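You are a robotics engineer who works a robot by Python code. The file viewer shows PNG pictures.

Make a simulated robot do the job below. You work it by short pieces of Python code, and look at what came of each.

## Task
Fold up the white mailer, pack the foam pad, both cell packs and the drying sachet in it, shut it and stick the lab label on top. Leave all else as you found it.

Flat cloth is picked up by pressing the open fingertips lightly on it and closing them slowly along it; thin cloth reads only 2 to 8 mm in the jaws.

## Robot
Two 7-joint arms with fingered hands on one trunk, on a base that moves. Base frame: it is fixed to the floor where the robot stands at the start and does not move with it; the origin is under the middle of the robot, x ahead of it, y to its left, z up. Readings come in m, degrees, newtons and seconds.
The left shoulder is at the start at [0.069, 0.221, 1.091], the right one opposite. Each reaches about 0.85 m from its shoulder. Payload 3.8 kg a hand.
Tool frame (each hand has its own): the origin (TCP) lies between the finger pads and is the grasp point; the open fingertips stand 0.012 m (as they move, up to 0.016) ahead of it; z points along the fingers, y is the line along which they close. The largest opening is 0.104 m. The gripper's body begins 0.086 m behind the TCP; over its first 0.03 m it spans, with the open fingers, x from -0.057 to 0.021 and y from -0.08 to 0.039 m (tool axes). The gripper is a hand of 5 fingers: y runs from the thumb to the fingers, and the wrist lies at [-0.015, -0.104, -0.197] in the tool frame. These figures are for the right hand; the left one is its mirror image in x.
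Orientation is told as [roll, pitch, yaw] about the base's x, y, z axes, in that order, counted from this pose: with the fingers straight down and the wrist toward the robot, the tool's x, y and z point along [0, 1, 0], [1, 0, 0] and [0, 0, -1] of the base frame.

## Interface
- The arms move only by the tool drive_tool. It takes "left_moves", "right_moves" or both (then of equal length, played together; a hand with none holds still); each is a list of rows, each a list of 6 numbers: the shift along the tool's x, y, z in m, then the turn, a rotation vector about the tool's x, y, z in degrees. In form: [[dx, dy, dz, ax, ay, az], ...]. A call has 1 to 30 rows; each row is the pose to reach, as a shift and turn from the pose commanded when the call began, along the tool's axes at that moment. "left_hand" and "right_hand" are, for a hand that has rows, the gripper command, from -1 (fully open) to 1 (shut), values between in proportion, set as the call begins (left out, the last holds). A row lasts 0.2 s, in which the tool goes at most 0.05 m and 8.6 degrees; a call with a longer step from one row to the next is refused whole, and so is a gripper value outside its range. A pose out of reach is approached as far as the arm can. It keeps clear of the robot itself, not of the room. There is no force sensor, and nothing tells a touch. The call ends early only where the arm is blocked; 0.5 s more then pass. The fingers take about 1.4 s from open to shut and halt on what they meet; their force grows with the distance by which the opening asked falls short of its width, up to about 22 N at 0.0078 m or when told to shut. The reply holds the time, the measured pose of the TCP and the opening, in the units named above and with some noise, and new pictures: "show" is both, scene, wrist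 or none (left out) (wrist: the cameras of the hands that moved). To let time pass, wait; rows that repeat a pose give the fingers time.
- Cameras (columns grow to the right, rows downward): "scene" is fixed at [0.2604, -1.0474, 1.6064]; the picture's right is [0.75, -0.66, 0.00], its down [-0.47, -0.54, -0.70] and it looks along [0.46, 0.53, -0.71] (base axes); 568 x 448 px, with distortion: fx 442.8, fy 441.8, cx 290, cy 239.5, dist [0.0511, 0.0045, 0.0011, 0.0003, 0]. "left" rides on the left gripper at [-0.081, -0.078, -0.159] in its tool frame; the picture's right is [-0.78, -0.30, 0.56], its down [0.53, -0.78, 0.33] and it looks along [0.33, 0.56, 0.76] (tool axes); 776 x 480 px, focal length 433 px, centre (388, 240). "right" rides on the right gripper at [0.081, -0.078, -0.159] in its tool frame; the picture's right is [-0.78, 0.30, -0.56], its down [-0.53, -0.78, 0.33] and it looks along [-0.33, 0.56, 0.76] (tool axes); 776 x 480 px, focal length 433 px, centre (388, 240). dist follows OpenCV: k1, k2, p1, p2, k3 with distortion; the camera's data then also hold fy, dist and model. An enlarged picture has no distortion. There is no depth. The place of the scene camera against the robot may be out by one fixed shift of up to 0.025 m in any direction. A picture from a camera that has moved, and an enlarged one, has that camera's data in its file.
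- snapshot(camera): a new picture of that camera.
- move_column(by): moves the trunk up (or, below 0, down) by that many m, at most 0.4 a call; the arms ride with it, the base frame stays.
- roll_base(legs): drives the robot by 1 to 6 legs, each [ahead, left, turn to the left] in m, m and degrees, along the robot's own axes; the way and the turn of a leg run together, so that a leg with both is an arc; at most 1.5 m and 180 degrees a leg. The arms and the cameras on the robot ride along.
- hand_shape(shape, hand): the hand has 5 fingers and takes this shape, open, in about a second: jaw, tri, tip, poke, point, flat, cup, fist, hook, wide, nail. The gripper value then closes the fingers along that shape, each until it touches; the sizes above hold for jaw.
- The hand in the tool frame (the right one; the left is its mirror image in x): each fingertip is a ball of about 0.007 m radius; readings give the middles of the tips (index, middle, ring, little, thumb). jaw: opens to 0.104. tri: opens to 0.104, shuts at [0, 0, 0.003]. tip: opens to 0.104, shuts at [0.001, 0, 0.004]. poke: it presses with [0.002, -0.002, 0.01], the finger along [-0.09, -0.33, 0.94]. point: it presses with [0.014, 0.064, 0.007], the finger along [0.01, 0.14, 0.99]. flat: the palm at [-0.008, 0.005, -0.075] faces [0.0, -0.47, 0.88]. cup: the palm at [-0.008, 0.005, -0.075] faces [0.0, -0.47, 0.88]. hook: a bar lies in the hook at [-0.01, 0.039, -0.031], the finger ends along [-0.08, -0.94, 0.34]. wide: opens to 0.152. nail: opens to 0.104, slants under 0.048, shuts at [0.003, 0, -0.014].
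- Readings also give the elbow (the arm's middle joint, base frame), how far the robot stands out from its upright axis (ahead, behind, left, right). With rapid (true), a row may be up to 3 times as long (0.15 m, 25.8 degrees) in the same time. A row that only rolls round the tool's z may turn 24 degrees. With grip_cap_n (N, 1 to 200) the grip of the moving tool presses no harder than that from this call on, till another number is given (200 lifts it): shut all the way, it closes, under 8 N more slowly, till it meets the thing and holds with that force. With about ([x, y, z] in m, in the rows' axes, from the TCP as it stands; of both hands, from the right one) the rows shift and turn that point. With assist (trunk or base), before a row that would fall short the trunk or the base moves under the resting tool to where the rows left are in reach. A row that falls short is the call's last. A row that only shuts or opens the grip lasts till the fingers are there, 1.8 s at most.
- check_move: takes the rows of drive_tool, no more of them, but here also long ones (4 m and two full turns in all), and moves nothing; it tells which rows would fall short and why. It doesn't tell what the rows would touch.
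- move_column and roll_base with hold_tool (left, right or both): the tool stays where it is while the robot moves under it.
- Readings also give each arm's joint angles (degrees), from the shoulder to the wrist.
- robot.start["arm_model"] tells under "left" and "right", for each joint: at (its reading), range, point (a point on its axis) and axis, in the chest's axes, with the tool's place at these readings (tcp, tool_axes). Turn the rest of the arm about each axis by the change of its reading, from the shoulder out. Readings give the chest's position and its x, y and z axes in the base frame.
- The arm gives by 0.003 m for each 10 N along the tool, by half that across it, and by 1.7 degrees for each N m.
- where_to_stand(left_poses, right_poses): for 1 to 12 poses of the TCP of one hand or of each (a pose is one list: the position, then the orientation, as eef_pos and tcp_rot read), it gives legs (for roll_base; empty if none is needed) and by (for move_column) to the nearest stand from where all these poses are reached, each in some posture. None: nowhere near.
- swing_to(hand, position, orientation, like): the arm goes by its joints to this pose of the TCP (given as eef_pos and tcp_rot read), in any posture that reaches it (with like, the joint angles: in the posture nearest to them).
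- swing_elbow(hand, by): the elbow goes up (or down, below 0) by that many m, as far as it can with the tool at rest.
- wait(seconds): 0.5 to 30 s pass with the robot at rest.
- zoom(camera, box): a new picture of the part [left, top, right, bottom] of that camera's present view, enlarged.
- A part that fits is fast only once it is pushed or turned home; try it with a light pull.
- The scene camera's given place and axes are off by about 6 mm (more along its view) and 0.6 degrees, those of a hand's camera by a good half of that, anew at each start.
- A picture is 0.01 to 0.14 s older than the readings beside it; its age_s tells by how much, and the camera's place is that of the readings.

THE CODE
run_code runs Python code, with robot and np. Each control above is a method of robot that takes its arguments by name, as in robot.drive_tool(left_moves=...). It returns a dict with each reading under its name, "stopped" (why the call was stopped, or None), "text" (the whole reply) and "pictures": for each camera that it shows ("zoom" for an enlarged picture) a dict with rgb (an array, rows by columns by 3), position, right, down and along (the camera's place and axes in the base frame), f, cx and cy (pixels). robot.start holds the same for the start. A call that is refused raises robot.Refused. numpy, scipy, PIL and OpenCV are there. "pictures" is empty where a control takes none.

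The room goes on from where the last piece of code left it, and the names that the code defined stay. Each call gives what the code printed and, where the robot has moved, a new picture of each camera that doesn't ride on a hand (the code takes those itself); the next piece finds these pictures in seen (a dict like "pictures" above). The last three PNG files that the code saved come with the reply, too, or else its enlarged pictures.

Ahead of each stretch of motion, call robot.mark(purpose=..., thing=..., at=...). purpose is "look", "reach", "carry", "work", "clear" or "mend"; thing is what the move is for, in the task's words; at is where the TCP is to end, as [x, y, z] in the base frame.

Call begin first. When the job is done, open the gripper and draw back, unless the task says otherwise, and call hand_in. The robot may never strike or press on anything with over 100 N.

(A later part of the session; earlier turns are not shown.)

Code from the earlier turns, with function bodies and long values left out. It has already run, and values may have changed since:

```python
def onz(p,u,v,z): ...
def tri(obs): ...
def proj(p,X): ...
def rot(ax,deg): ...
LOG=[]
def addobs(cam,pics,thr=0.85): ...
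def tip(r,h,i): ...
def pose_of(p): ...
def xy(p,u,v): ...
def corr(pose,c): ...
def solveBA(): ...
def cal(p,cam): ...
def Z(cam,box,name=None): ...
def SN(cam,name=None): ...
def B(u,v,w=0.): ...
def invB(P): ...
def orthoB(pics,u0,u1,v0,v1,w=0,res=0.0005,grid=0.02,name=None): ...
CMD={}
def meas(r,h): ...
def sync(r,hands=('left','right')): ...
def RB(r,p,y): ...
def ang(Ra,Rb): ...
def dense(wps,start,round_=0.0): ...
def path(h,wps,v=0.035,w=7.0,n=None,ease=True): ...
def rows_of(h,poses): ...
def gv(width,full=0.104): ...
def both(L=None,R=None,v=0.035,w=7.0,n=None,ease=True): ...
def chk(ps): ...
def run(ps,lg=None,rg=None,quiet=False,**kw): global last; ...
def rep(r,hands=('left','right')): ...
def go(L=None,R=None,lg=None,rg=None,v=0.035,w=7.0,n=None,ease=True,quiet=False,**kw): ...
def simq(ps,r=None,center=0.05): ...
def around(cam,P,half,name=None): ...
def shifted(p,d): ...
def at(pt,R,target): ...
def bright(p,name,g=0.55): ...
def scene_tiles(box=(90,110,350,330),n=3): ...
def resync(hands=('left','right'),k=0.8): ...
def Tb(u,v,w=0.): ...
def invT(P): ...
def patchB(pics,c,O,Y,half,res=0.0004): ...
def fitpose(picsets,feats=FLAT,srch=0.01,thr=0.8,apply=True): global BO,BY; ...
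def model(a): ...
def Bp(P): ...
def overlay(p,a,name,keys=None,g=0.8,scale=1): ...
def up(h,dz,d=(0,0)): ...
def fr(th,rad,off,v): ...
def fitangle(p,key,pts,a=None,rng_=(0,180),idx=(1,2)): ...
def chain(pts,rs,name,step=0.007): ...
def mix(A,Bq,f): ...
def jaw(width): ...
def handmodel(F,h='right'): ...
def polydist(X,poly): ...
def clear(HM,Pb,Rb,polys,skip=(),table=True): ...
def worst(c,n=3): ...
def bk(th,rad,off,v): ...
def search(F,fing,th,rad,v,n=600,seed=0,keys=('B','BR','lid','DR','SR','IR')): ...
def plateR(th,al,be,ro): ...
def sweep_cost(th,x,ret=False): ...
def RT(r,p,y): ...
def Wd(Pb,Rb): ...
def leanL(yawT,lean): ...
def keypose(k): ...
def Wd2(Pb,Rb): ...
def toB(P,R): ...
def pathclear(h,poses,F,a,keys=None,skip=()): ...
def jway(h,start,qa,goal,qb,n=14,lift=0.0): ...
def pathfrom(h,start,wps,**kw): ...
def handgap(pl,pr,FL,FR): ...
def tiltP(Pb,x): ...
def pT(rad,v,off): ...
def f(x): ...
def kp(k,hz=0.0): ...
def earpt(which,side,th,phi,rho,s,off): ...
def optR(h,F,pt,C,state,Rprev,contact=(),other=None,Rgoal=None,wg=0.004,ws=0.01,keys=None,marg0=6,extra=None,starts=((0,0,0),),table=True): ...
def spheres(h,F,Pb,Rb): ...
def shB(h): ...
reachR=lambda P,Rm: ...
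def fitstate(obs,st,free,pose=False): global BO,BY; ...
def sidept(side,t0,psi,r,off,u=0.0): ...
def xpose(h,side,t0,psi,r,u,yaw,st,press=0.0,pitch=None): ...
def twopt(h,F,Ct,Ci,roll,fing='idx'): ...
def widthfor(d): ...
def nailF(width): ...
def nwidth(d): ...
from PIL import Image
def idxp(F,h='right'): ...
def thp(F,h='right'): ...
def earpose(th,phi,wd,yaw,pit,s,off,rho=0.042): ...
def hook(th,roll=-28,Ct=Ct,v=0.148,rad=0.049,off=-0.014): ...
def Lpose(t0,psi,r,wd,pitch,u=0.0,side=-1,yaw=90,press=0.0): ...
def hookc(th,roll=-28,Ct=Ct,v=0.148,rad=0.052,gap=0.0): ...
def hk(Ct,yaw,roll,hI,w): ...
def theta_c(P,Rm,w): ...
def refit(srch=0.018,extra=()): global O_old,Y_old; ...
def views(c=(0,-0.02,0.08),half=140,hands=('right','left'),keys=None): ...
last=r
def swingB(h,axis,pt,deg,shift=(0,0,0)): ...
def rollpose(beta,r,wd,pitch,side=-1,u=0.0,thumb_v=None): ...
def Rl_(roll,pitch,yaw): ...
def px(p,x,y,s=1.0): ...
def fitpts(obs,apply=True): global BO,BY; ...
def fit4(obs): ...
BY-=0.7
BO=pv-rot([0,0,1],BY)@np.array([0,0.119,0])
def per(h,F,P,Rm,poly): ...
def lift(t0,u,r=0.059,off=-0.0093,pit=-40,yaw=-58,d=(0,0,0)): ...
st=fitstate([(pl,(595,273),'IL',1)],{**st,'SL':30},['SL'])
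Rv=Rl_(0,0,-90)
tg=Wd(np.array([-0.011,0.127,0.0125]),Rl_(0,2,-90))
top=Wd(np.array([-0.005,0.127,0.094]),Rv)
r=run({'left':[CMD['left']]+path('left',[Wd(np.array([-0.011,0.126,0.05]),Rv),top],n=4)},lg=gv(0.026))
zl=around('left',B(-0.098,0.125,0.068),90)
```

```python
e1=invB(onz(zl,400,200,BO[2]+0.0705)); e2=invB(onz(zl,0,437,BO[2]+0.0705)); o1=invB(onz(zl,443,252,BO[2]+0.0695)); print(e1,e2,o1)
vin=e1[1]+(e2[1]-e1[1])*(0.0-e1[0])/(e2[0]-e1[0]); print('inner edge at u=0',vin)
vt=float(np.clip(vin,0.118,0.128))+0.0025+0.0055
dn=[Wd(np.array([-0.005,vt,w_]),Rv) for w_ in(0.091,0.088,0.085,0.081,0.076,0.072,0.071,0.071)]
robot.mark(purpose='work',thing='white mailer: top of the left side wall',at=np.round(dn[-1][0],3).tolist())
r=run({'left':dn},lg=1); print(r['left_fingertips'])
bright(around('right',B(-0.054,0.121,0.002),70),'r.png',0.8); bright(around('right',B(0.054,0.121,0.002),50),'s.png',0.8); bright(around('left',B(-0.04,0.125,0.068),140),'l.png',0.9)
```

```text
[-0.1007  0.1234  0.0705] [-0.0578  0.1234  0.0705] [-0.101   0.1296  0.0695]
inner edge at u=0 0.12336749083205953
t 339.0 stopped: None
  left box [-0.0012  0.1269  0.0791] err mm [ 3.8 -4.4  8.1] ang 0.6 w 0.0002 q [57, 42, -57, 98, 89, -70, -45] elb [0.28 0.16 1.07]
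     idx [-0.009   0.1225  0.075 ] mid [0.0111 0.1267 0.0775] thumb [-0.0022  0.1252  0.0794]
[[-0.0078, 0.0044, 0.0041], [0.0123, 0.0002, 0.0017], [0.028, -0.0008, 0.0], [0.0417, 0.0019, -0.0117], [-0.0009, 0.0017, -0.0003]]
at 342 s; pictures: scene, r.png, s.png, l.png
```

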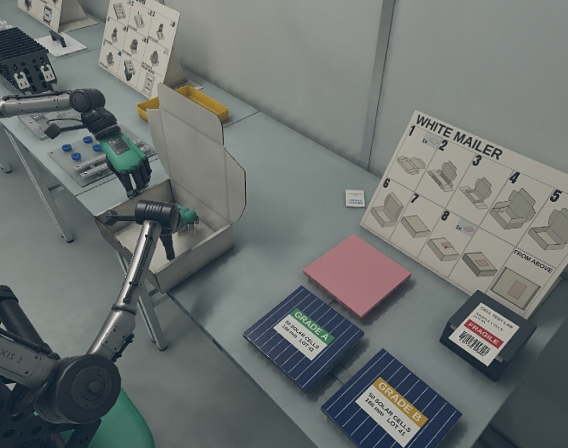

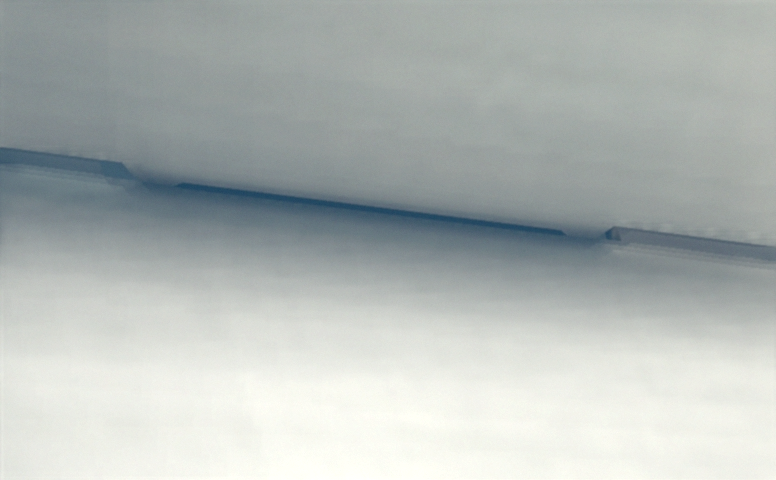

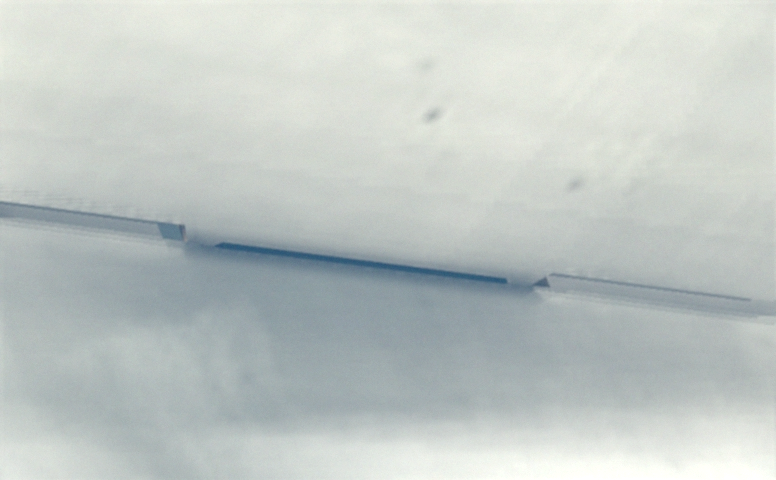

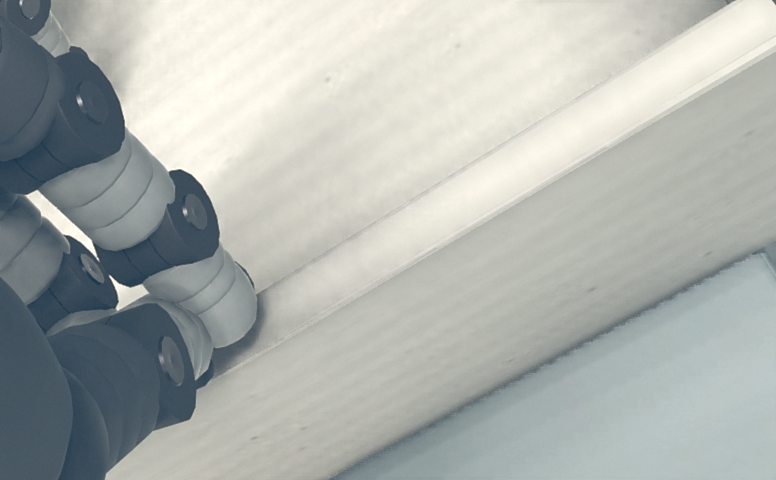

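```python
dn=[Wd(np.array([-0.005,vt-0.001,w_]),Rv) for w_ in(0.068,0.065,0.065,0.065)]
r=run({'left':dn}); print(r['left_fingertips'])
bright(around('right',B(-0.054,0.121,0.002),70),'r.png',0.8); bright(around('right',B(0.054,0.121,0.002),50),'s.png',0.8); bright(around('left',B(-0.04,0.125,0.068),140),'l.png',0.9)
```

```text
t 344.8 stopped: None
  left box [-0.0006  0.1273  0.0778] err mm [ 4.4 -3.1 12.8] ang 0.9 w 0.0002 q [56, 42, -57, 98, 89, -70, -45] elb [0.28 0.16 1.07]
     idx [-0.0087  0.1234  0.0742] mid [0.0117 0.1271 0.0762] thumb [-0.0015  0.1256  0.0781]
[[-0.0081, 0.0038, 0.0036], [0.0123, 0.0002, 0.0017], [0.028, -0.0008, 0.0], [0.0417, 0.0019, -0.0117], [-0.0009, 0.0017, -0.0003]]
at 348 s; pictures: scene, r.png, s.png, l.png
```

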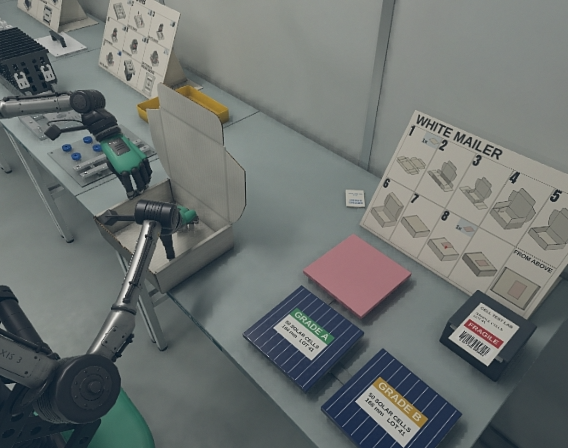

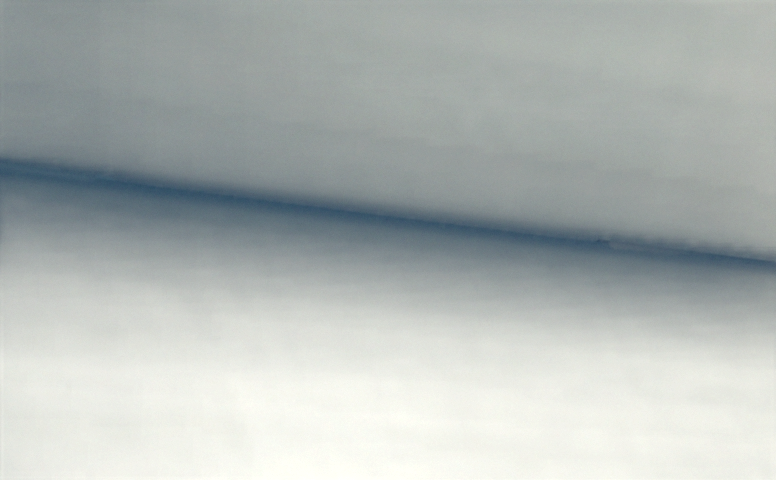

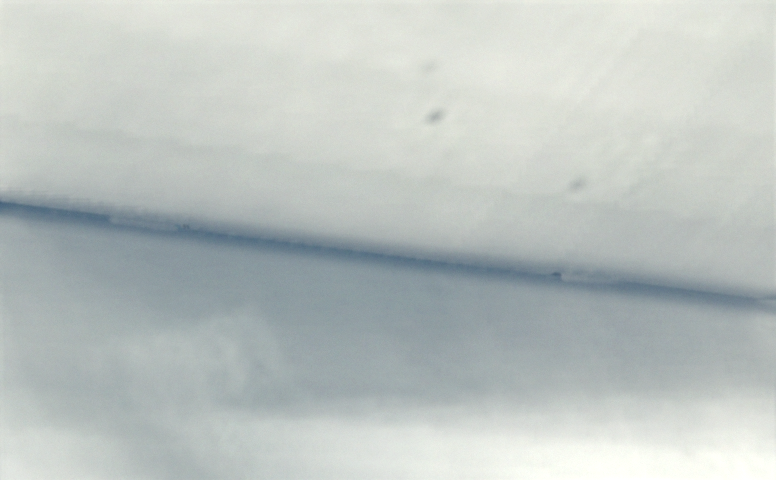

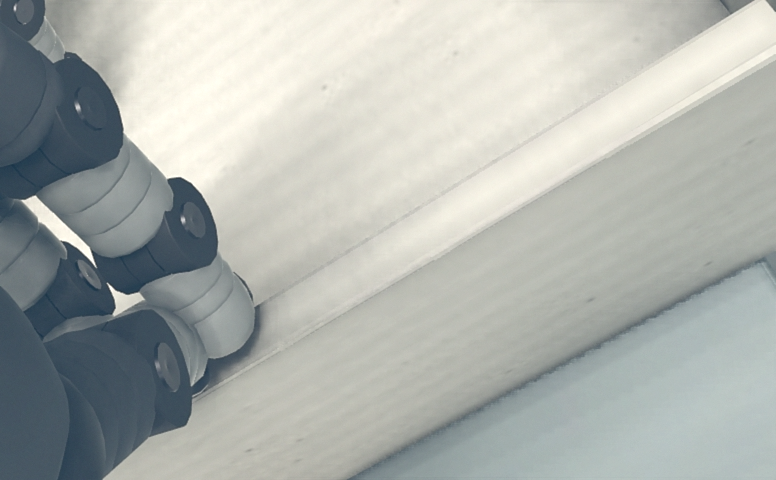

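```python
robot.mark(purpose='clear',thing='white mailer: left side wall',at=np.round(B(-0.005,0.128,0.10),3).tolist())
r=run({'left':path('left',[Wd(np.array([-0.005,0.128,0.10]),Rv)],n=3)})
bright(around('right',B(-0.054,0.121,0.002),70),'r.png',0.8); bright(around('right',B(0.054,0.121,0.002),50),'s.png',0.8); bright(around('left',B(-0.054,-0.116,0.002),50),'l.png',0.9)
```

```text
t 349.5 stopped: None
  left box [-0.0044  0.1262  0.1004] err mm [ 0.6 -1.8  0.4] ang 0.2 w 0.0002 q [58, 42, -56, 100, 89, -73, -43] elb [0.29 0.16 1.07]
     idx [-0.013   0.121   0.0964] mid [0.0067 0.126  0.0985] thumb [-0.0036  0.1242  0.1007]
at 352 s; pictures: scene, r.png, s.png, l.png
```

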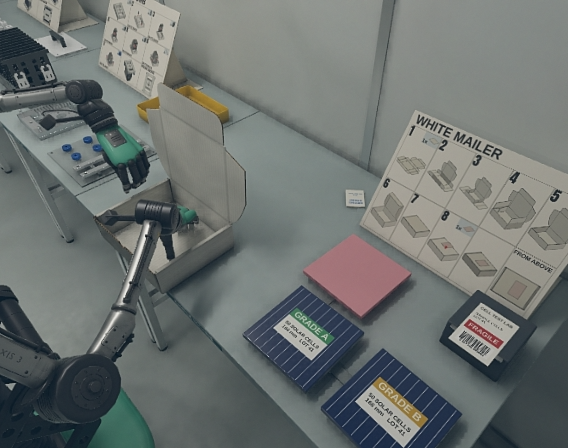

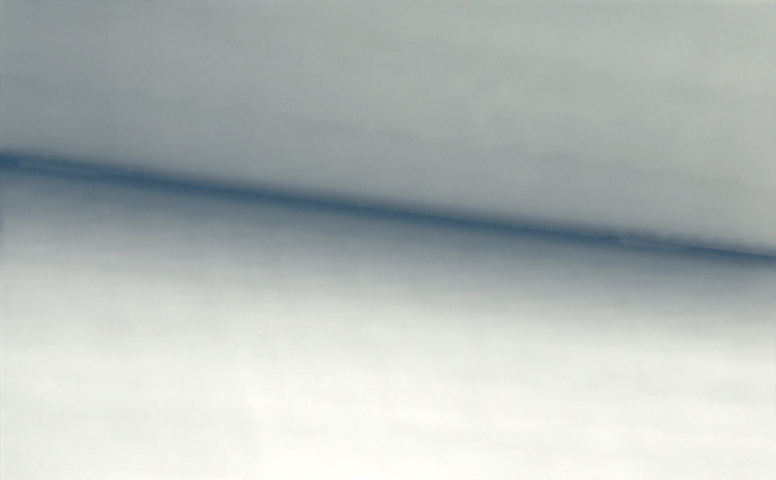

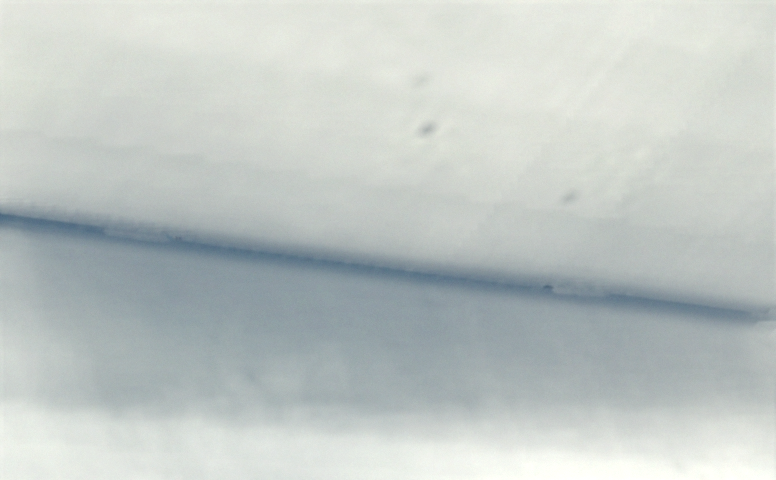

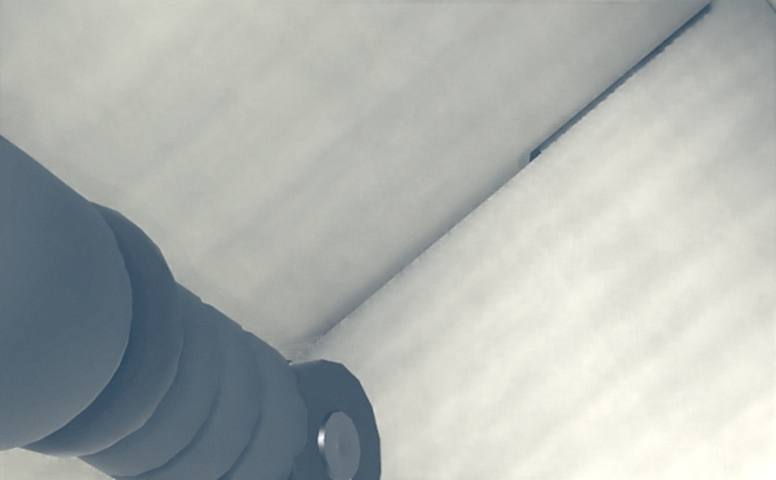

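```python
sA=around('scene',np.array([0.60,-0.70,0.84]),72); sB=around('scene',np.array([0.61,-0.90,0.84]),78); sF=around('scene',np.array([0.81,-0.655,0.84]),66)
for p,n_ in((sA,'s.png'),(sB,'r.png'),(sF,'l.png')):
    im=p['rgb'].astype(float)/255; im=(im/np.percentile(im,99.5)).clip(0,1)**0.6; Image.fromarray((im*255).astype(np.uint8)).resize((1136,896),Image.LANCZOS).save(n_)
```

```text
at 356 s; pictures: s.png, r.png, l.png
```

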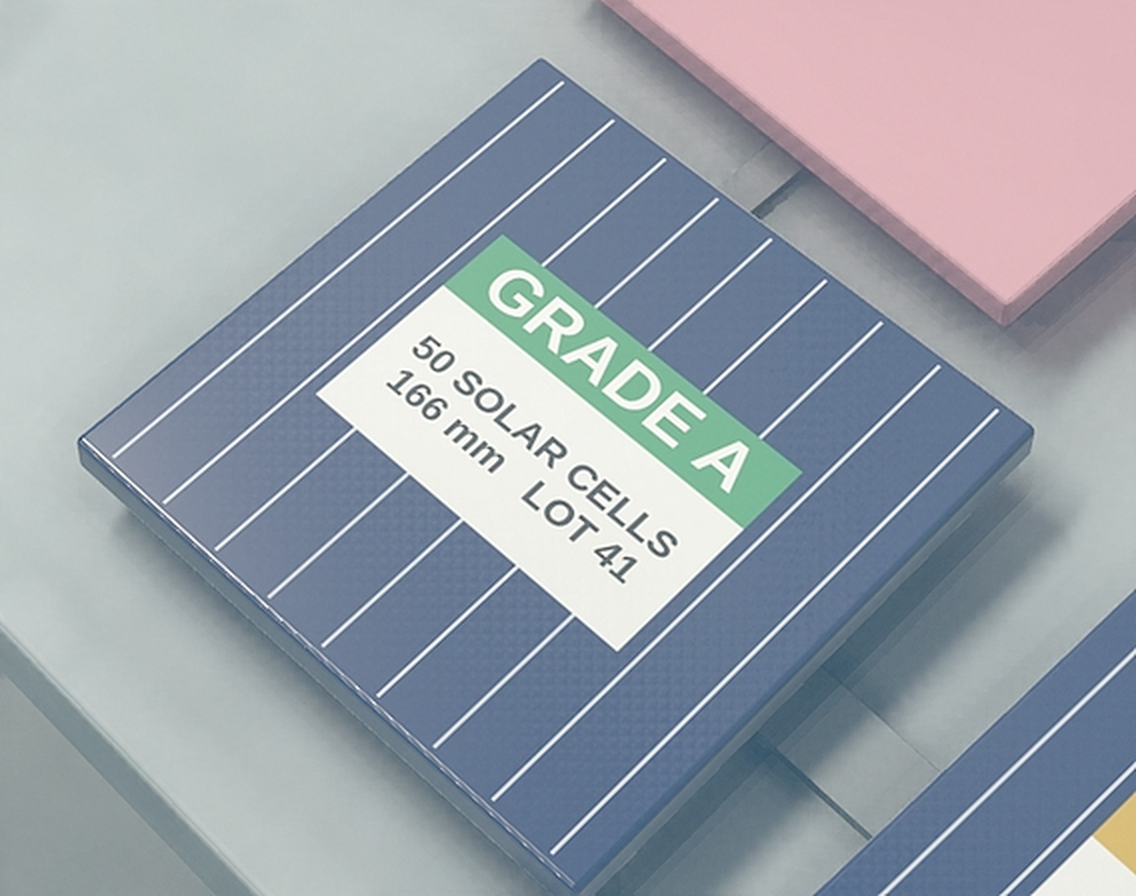

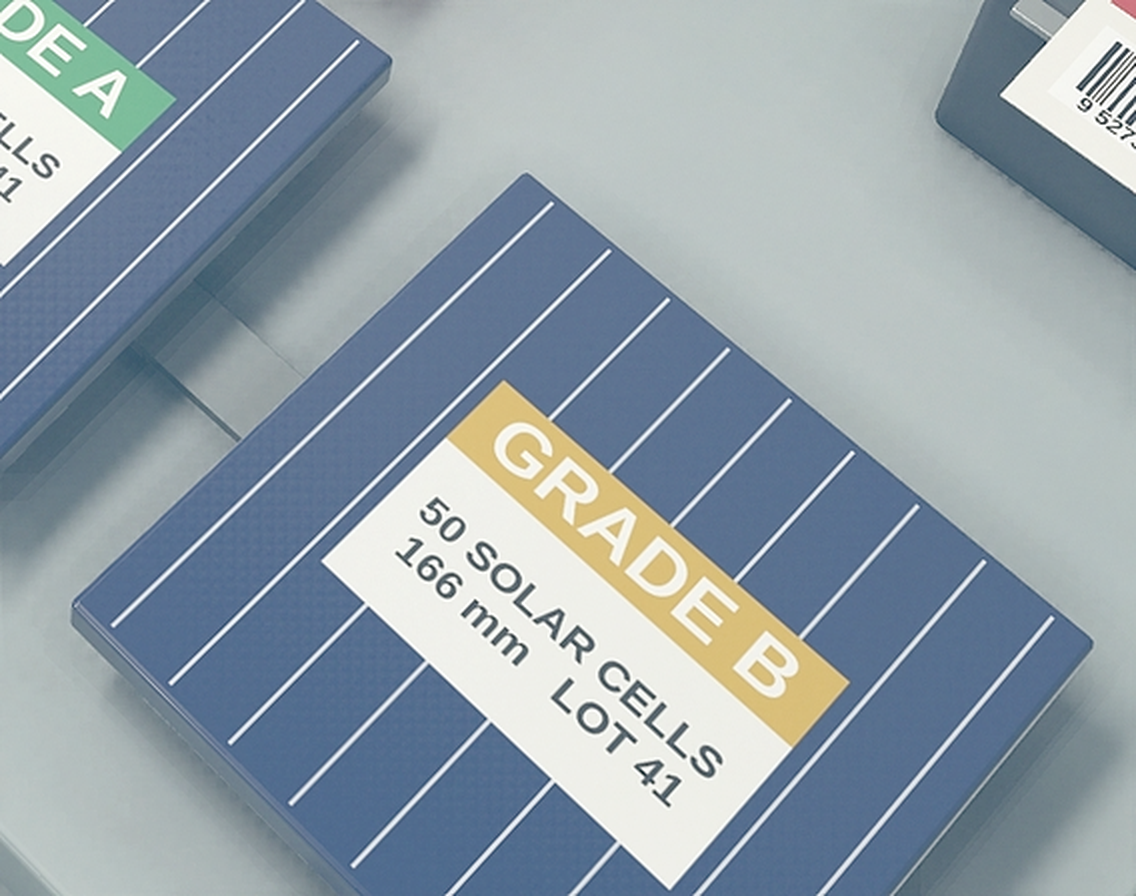

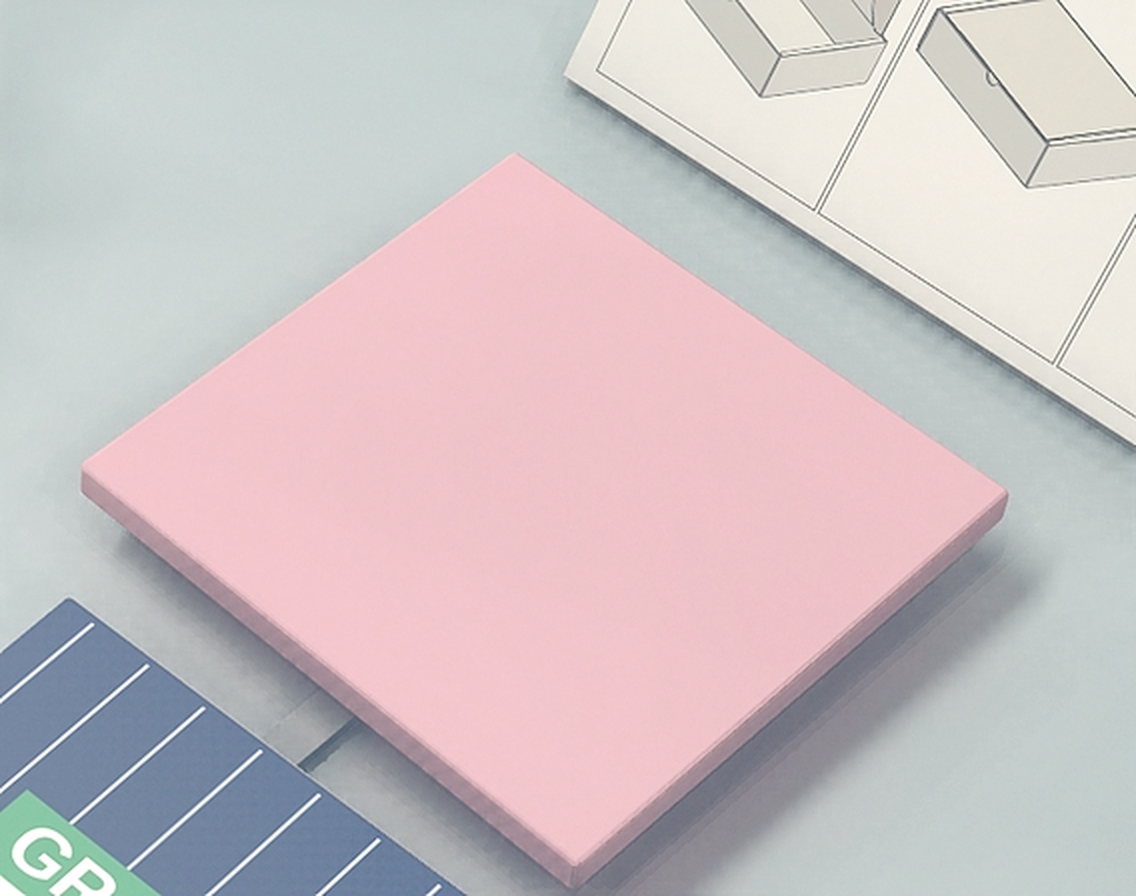

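```python
cA=[(540,59),(1034,428),(574,889),(78,439)]; cF=[(515,153),(1008,493),(574,868),(81,470)]; cB=[(525,173),(1094,641),(71,605)]
for nm_,p,c in(('A',sA,cA),('F',sF,cF),('B',sB,cB)):
    for z in(0.84,0.855,0.87):
        X=np.array([onz(p,*px(p,*q,2),z) for q in c]); print(nm_,z,np.round(X.mean(0),3),np.round([np.linalg.norm(X[i]-X[(i+1)%len(X)]) for i in range(len(X))],4))
lA=around('left',np.array([0.66,-0.72,0.85]),150); bright(lA,'l.png',0.8)
```

```text
A 0.84 [ 0.6   -0.694  0.84 ] [0.1703 0.1705 0.1702 0.1697]
A 0.855 [ 0.593 -0.701  0.855] [0.1669 0.1671 0.1668 0.1664]
A 0.87 [ 0.587 -0.708  0.87 ] [0.1636 0.1637 0.1634 0.163 ]
F 0.84 [ 0.797 -0.657  0.84 ] [0.1706 0.1715 0.1695 0.1719]
F 0.855 [ 0.787 -0.665  0.855] [0.1672 0.1681 0.1661 0.1685]
F 0.87 [ 0.776 -0.672  0.87 ] [0.1639 0.1647 0.1627 0.1651]
B 0.84 [ 0.635 -0.878  0.84 ] [0.1706 0.2414 0.1708]
B 0.855 [ 0.628 -0.881  0.855] [0.1673 0.2366 0.1674]
B 0.87 [ 0.62  -0.884  0.87 ] [0.1639 0.2318 0.164 ]
at 358 s; pictures: l.png
```

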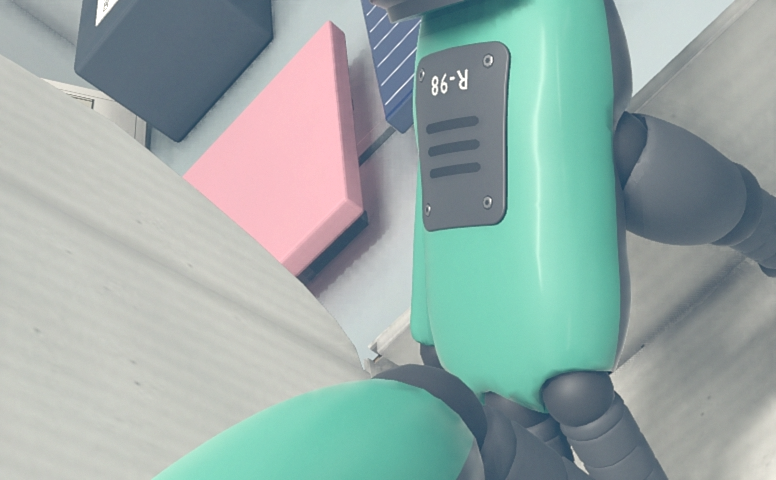

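```python
for a,b in(((81,470),(363,208)),((574,868),(331,21))):
    X,e=tri([(sF,*px(sF,*a,2)),(lA,*b)]); print(np.round(X,4),e)
X,e=tri([(sF,*px(sF,81,491,2)),(lA,361,227)]); print('bottom',np.round(X,4),e)
def vdrop(p,top,bot,z):
    X=onz(p,*px(p,*top,2),z); f=lambda d:np.linalg.norm(proj(p,X-[0,0,d])[0]-np.array(px(p,*bot,2)))
    ds=np.arange(0,0.03,0.0002); return ds[np.argmin([f(d) for d in ds])]
print('thick foam',vdrop(sF,(81,470),(81,491),0.85),vdrop(sF,(574,868),(572,889),0.85),'A',vdrop(sA,(78,439),(78,463),0.85),vdrop(sA,(1034,428),(1030,452),0.85),'B',vdrop(sB,(71,605),(71,627),0.85))
print(last['robot x, y, heading'], last['chest position'], last['stands out'])
```

```text
[ 0.7044 -0.578   0.8432] [0.0031, 0.0031]
[ 0.7072 -0.7475  0.8491] [0.0002, 0.0002]
bottom [ 0.7089 -0.5766  0.8357] [0.0012, 0.0012]
thick foam 0.008400000000000001 0.0086 A 0.0108 0.0108 B 0.012
[0.0681, -0.2442, 2.3] [0.064, -0.2457, 1.2041] [0.552, 0.366, 0.478, 0.437]
at 358 s; pictures: none, as the robot has not moved
```

```python
st.update(SL=90,IL=180,SR=90,IR=180,F=87,B=85)
BO=BO+rot([0,0,1],BY)@np.array([-0.002,0.004,0])
def Rr_(roll,pitch,yaw): return Rl_(roll,pitch,yaw)
Rp=Rr_(0,-14,1)
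Pc,Rc=toB(*CMD['right'])
wr=[Wd(Pc+[0,0,0.022],Rc),Wd(np.array([0.02,-0.005,0.03]),Rr_(0,-10,15)),Wd(np.array([0.036,0.011,0.03]),Rp),Wd(np.array([0.081,0.011,0.03]),Rp)]
pr_=path('right',wr[:3],v=0.02,w=7); pr_+=pathfrom('right',pr_[-1],wr[3:],v=0.012)
wl=[Wd(np.array([-0.02,0.17,0.15]),Rl_(0,0,-70)),Wd(np.array([-0.03,0.19,0.17]),Rl_(-10,0,-20))]
pl_=path('left',wl,n=len(pr_))
print(len(pr_),pathclear('right',pr_[:-4],jaw(0.098),st,keys=['SR','IR','F','B','lid','IL']))
print(handgap(pl_,pr_,jaw(0),jaw(0.098)),pathclear('left',pl_,jaw(0),st,keys=['SL','F','lid','DL'])[-3:]); simq({'left':pl_,'right':pr_}); r=chk({'left':pl_,'right':pr_})
```

```text
15 [('table', 'mid_tip', 6), ('table', 'mid_tip', 16), ('table', 'th_tip', 16), ('table', 'th_tip', 15), ('table', 'th_tip', 15), ('table', 'th_tip', 14), ('table', 'th_tip', 13), ('B', 'ring_tip', 11), ('B', 'mid', 7), ('B', 'mid', 3), ('B', 'mid', -4)]
((53, 'idx', 'cam'), 13) [('DL', 'ring', 99), ('DL', 'mid', 100), ('DL', 'mid', 101)]
left end [ 61.  68. -57. 131.  63. -65.  47.] worst (13, 14, array([ 61.,  68., -57., 131.,  63., -65.,  47.])) emax 0.0000 elbow zmin 1.08
right end [ 31.  18. -46. 102.  -5. -70.  48.] worst (29, 5, array([ 25.,  31., -41., 115.,  17., -66.,  27.])) emax 0.0000 elbow zmin 0.94
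every row is in reach
left fingertips at the last pose, as now bent (base frame): [[0.497, -0.1, 0.993], [0.498, -0.08, 0.991], [0.505, -0.064, 0.99], [0.513, -0.05, 1.0], [0.497, -0.09, 0.996]]
right fingertips at the last pose, as now bent (base frame): [[0.672, -0.249, 0.861], [0.673, -0.266, 0.861], [0.674, -0.283, 0.865], [0.67, -0.299, 0.882], [0.566, -0.263, 0.838]]
at 360 s; pictures: scene
```

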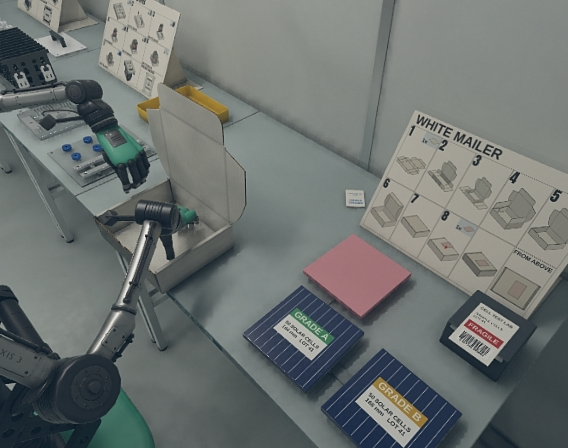

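```python
Rp=Rr_(0,-18,1)
wr=[Wd(Pc+[0,0,0.022],Rc),Wd(np.array([0.02,-0.005,0.031]),Rr_(0,-12,15)),Wd(np.array([0.036,0.011,0.033]),Rp),Wd(np.array([0.081,0.011,0.033]),Rp)]
pr_=path('right',wr[:3],v=0.02,w=7); pr_+=pathfrom('right',pr_[-1],wr[3:],v=0.012)
pl_=path('left',wl,n=len(pr_))
robot.mark(purpose='work',thing='white mailer: slide it fully onto the table',at=np.round(pr_[-1][0],3).tolist())
r=run({'left':pl_,'right':pr_})
BO=BO+rot([0,0,1],BY)@np.array([0.039,0,0])
wr=[Wd(np.array([0.022,0.008,0.06]),Rr_(0,-16,8)),Wd(np.array([0.005,-0.04,0.11]),Rr_(0,-8,40)),Wd(np.array([-0.005,-0.124,0.105]),Rr_(0,0,90))]
pr_=path('right',wr,v=0.03,w=8); print(len(pr_),pathclear('right',pr_,jaw(0.07),st,keys=['SR','IR','F','B','lid','DR']))
robot.mark(purpose='reach',thing='white mailer: top of the right side wall',at=np.round(pr_[-1][0],3).tolist())
r=run({'right':pr_},rg=1)
pr=SN('right'); overlay(pr,st,'r.png',scale=1.4); ps_=around('scene',B(0,0,0.05),100); overlay(ps_,st,'s.png',scale=1.6)
```

```text
t 364.9 stopped: None
  left box [-0.0296  0.1899  0.1707] err mm [ 0.4 -0.1  0.7] ang 0.3 w 0.0002 q [53, 66, -48, 131, 62, -68, 45] elb [0.2  0.24 1.12]
     idx [-0.0278  0.1795  0.1683] mid [-0.0258  0.1998  0.1669] thumb [-0.0275  0.19    0.1709]
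  right box [0.0803 0.0113 0.0306] err mm [-0.7  0.3 -2.4] ang 0.2 w 0.0959 q [22, 12, -38, 103, -13, -66, 41] elb [ 0.22 -0.51  0.93]
     idx [0.1339 0.0175 0.0442] mid [0.1352 0.0008 0.0434] thumb [0.0266 0.0109 0.0099]
14 [('lid', 'mid', 22), ('lid', 'mid', 32), ('lid', 'ring_tip', 35), ('lid', 'ring_tip', 37), ('lid', 'lit_tip', 39), ('lid', 'lit_tip', 41), ('lid', 'lit_tip', 43), ('IR', 'th_tip', 34), ('IR', 'th_tip', 26), ('SR', 'th_tip', 25), ('SR', 'th_tip', 27), ('SR', 'th_tip', 32), ('SR', 'th_tip', 38), ('IR', 'mid_tip', 41)]
t 368.2 stopped: None
  right box [-0.0047 -0.1241  0.1024] err mm [ 0.3 -0.1 -2.6] ang 0.4 w 0.0151 q [48, 36, -31, 85, 84, -93, -62] elb [ 0.31 -0.62  1.04]
     idx [-0.0104 -0.1114  0.098 ] mid [ 0.007  -0.1172  0.0983] thumb [-0.006  -0.1455  0.0993]
at 369 s; pictures: scene, r.png, s.png
```

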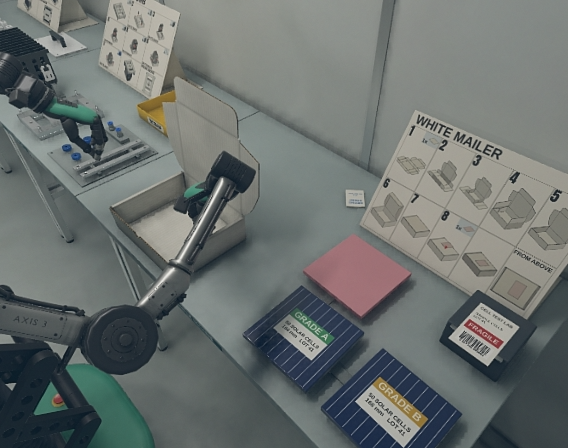

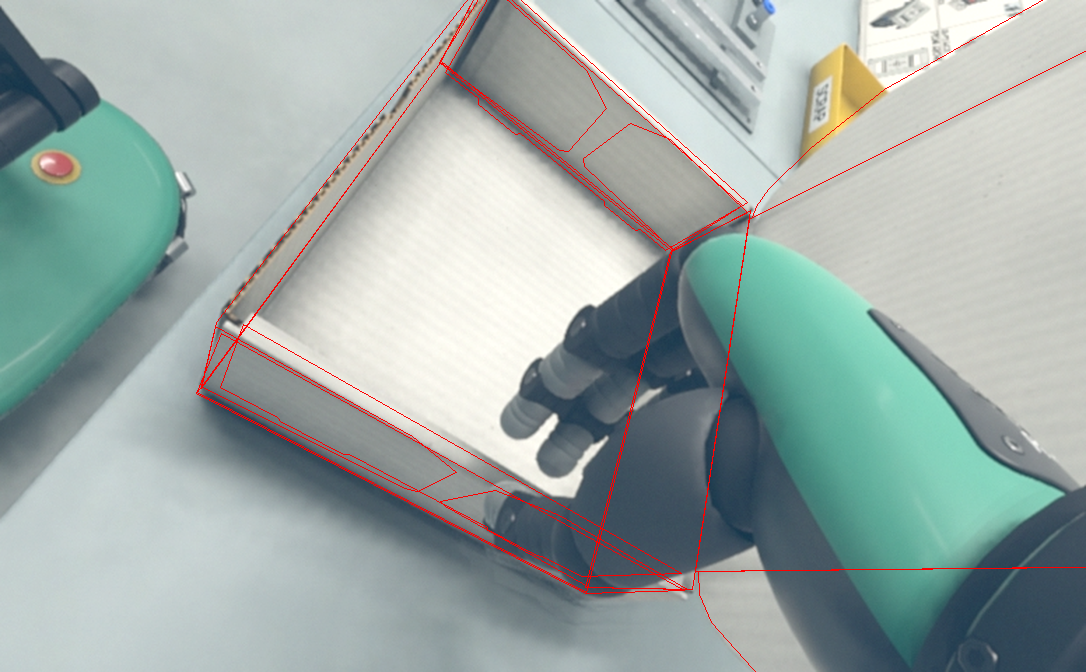

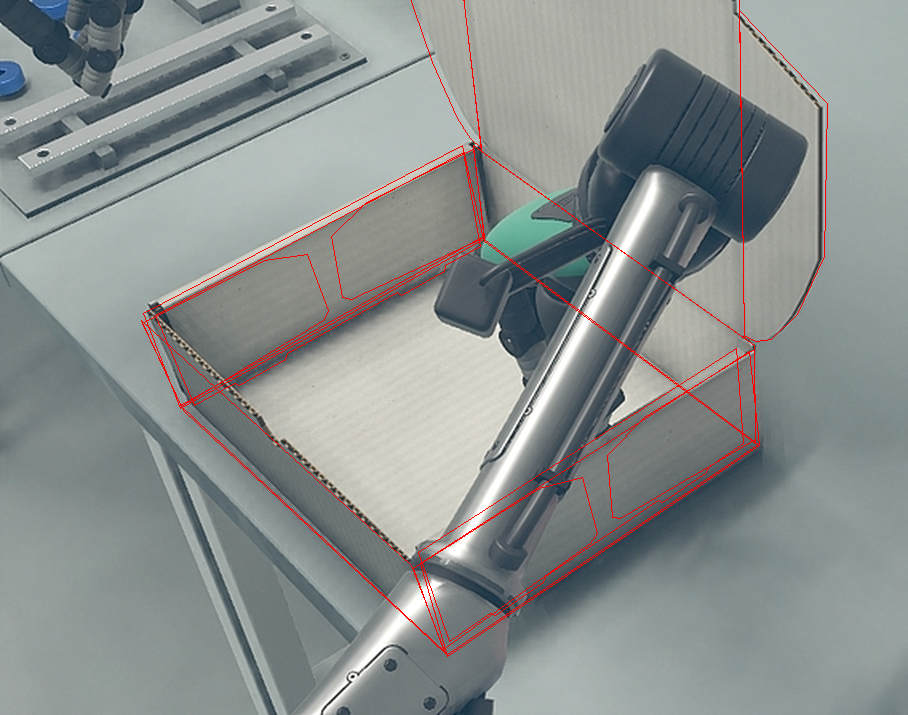

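```python
print(last['text']); print([i for i,l in enumerate(LOG) if 'cap' in l['text']][:10])
zr=around('right',B(-0.06,-0.122,0.068),110); overlay(zr,st,'r.png',keys=['SR','IR'])
```

```text
time: 368.2
left_eef_pos: [0.4946, -0.0898, 0.995]
left_tcp_rot: [-10.1, 0.1, -16.3]
left_width: 0.0002
left_shape: jaw
left_fingertips: [[-0.0086, 0.0052, 0.004], [0.0111, 0.0001, 0.0019], [0.028, 0.0029, -0.0007], [0.0421, 0.0056, -0.0122], [0.0008, 0.0019, -0.0003]]
left_joint angles: [53.4, 65.7, -48.4, 131.2, 62.0, -68.2, 45.1]
left_elbow: [0.2029, 0.2374, 1.1218]
right_eef_pos: [0.5795, -0.3986, 0.9268]
right_tcp_rot: [0.3, -0.3, 93.9]
right_width: 0.0151
right_shape: jaw
right_fingertips: [[0.0057, 0.0127, 0.0045], [-0.0117, 0.0069, 0.0041], [-0.0277, 0.0085, 0.0005], [-0.0429, 0.0566, -0.019], [0.0013, -0.0214, 0.003]]
right_joint angles: [48.4, 35.5, -31.1, 85.1, 83.7, -92.9, -62.2]
right_elbow: [0.3051, -0.6158, 1.0392]
right joints allow a turn about the tool's z of: [140.0, -120.0]
trunk travel left (down, up): [-0.275, 0.181]
robot x, y, heading: [0.0681, -0.2442, 2.3]
stands out: [0.574, 0.366, 0.553, 0.456]
chest position: [0.0651, -0.2458, 1.2034]
chest axes: [[0.9955, 0.035, -0.0879], [-0.0352, 0.9994, 0.0], [0.0878, 0.0031, 0.9961]]
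[]
at 369 s; pictures: r.png
```

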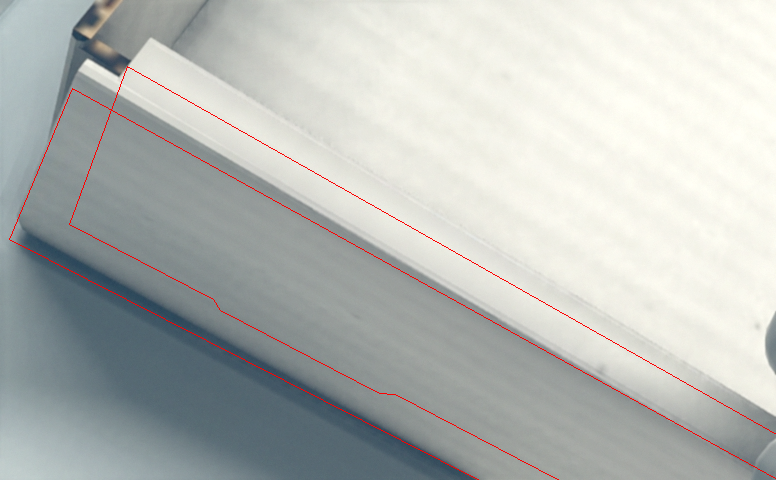

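```python
e1=invB(onz(zr,152,38,BO[2]+0.070)); e2=invB(onz(zr,690,360,BO[2]+0.070)); print(e1,e2)
vin=e1[1]+(e2[1]-e1[1])*(0.0-e1[0])/(e2[0]-e1[0]); print('inner edge at u=0',vin)
vt=float(np.clip(vin,-0.124,-0.112))-0.0025-0.0045
Rv=Rr_(0,0,90)
dn=[Wd(np.array([-0.005,vt,w_]),Rv) for w_ in(0.101,0.097,0.093,0.089,0.085,0.080,0.075,0.070,0.066,0.065,0.065)]
robot.mark(purpose='work',thing='white mailer: top of the right side wall',at=np.round(dn[-1][0],3).tolist())
r=run({'right':dn},rg=1,grip_cap_n=200); print(r['right_fingertips'])
pl=SN('left'); Image.fromarray(pl['rgb']).save('l.png'); bright(around('right',B(-0.04,-0.122,0.068),140),'r.png',0.9)
```

```text
[-0.098  -0.1149  0.07  ] [-0.0146 -0.1165  0.07  ]
inner edge at u=0 -0.11674849637842959
t 371.4 stopped: None
  right box [-0.0042 -0.1206  0.0773] err mm [ 0.8  3.2 12.3] ang 0.5 w 0.0 q [46, 35, -32, 83, 82, -90, -65] elb [ 0.3  -0.62  1.03]
     idx [-0.0097 -0.1167  0.0733] mid [ 0.0066 -0.1212  0.075 ] thumb [-0.0036 -0.1218  0.0764]
[[0.0056, 0.0038, 0.004], [-0.0108, -0.0006, 0.0023], [-0.0275, 0.0035, 0.0002], [-0.043, 0.055, -0.0181], [-0.0006, -0.0013, 0.0009]]
at 371 s; pictures: scene, l.png, r.png
```

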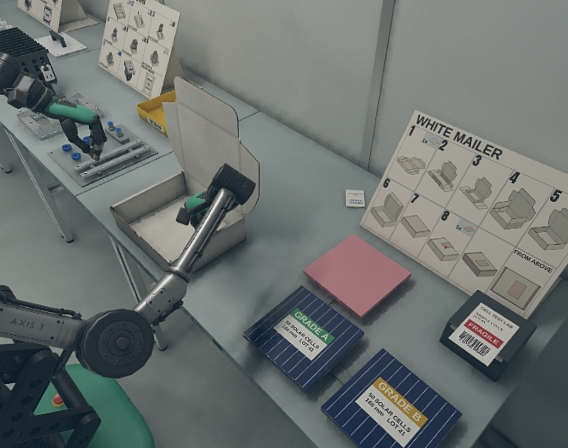

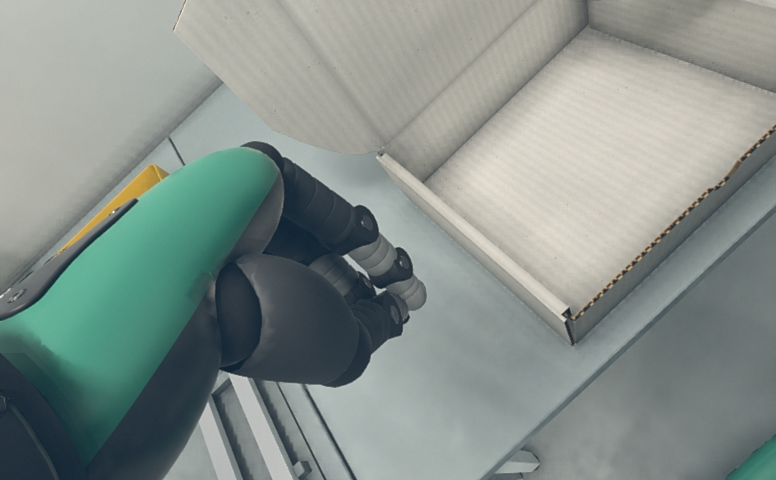

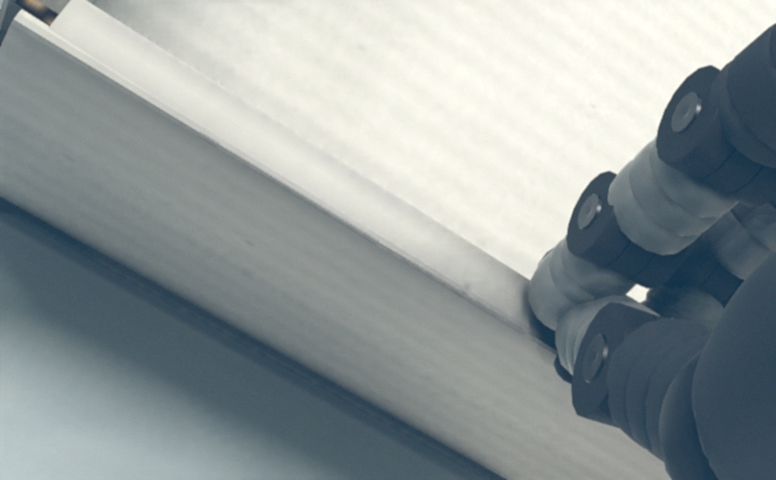

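```python
bright(Z('left',[690,45,776,98]),'l.png',0.9); bright(Z('left',[590,15,690,77]),'r.png',0.9)
```

```text
at 371 s; pictures: l.png, r.png
```

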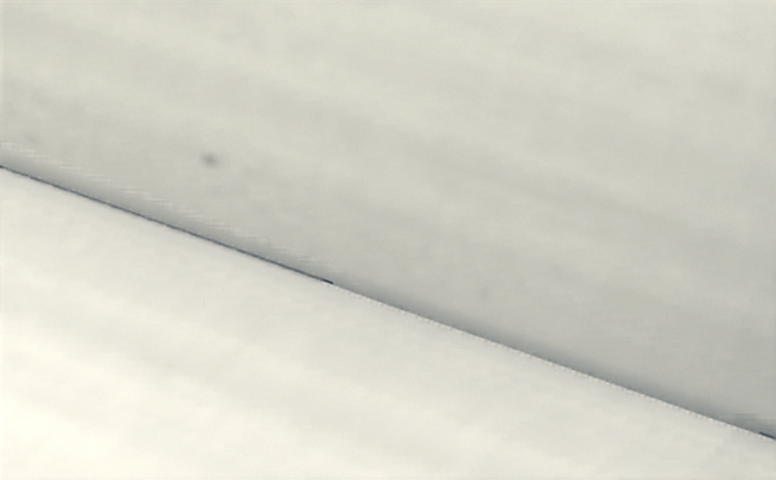

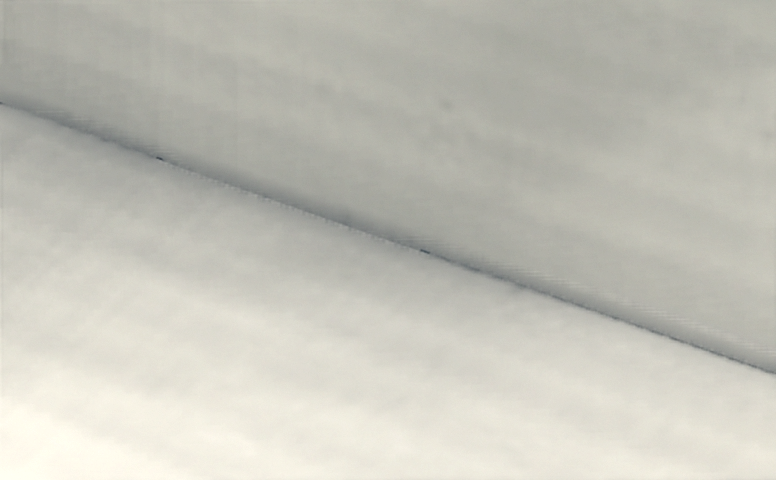

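```python
robot.mark(purpose='reach',thing='foam pad',at=[0.79,-0.58,0.87])
r=robot.hand_shape(shape='flat',hand='left'); last=r; print(r['text'])
pl=SN('left'); Image.fromarray(pl['rgb']).save('l.png'); ps_=around('scene',np.array(r['left_eef_pos'])+[0.02,0,0.07],60); bright(ps_,'s.png',0.7)
```

```text
time: 372.3
left_eef_pos: [0.4913, -0.0904, 0.9952]
left_tcp_rot: [-10.1, 0.0, -16.3]
left_width: 0.0959
left_shape: flat
left_fingertips: [[-0.0123, 0.0954, -0.0231], [0.0104, 0.104, -0.0167], [0.0324, 0.0904, -0.0173], [0.0552, 0.0694, -0.0299], [-0.0431, 0.0547, -0.0475]]
left_joint angles: [53.4, 65.7, -48.4, 131.2, 62.0, -68.1, 45.1]
left_elbow: [0.2029, 0.2374, 1.1218]
right_eef_pos: [0.5819, -0.3962, 0.9006]
right_tcp_rot: [-0.5, -0.5, 93.7]
right_width: 0.0
right_shape: jaw
right_fingertips: [[0.0055, 0.0055, 0.0048], [-0.0108, -0.0006, 0.0023], [-0.0275, 0.0035, 0.0002], [-0.0432, 0.048, -0.0141], [-0.0003, -0.0013, 0.0005]]
right_joint angles: [46.2, 34.9, -31.7, 83.3, 82.3, -89.9, -65.2]
right_elbow: [0.299, -0.6112, 1.0319]
trunk travel left (down, up): [-0.275, 0.181]
robot x, y, heading: [0.0681, -0.2442, 2.3]
stands out: [0.572, 0.366, 0.553, 0.452]
chest position: [0.0622, -0.2447, 1.2035]
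chest axes: [[0.9957, 0.035, -0.0857], [-0.0352, 0.9994, -0.0006], [0.0856, 0.0036, 0.9963]]
at 372 s; pictures: scene, l.png, s.png
```

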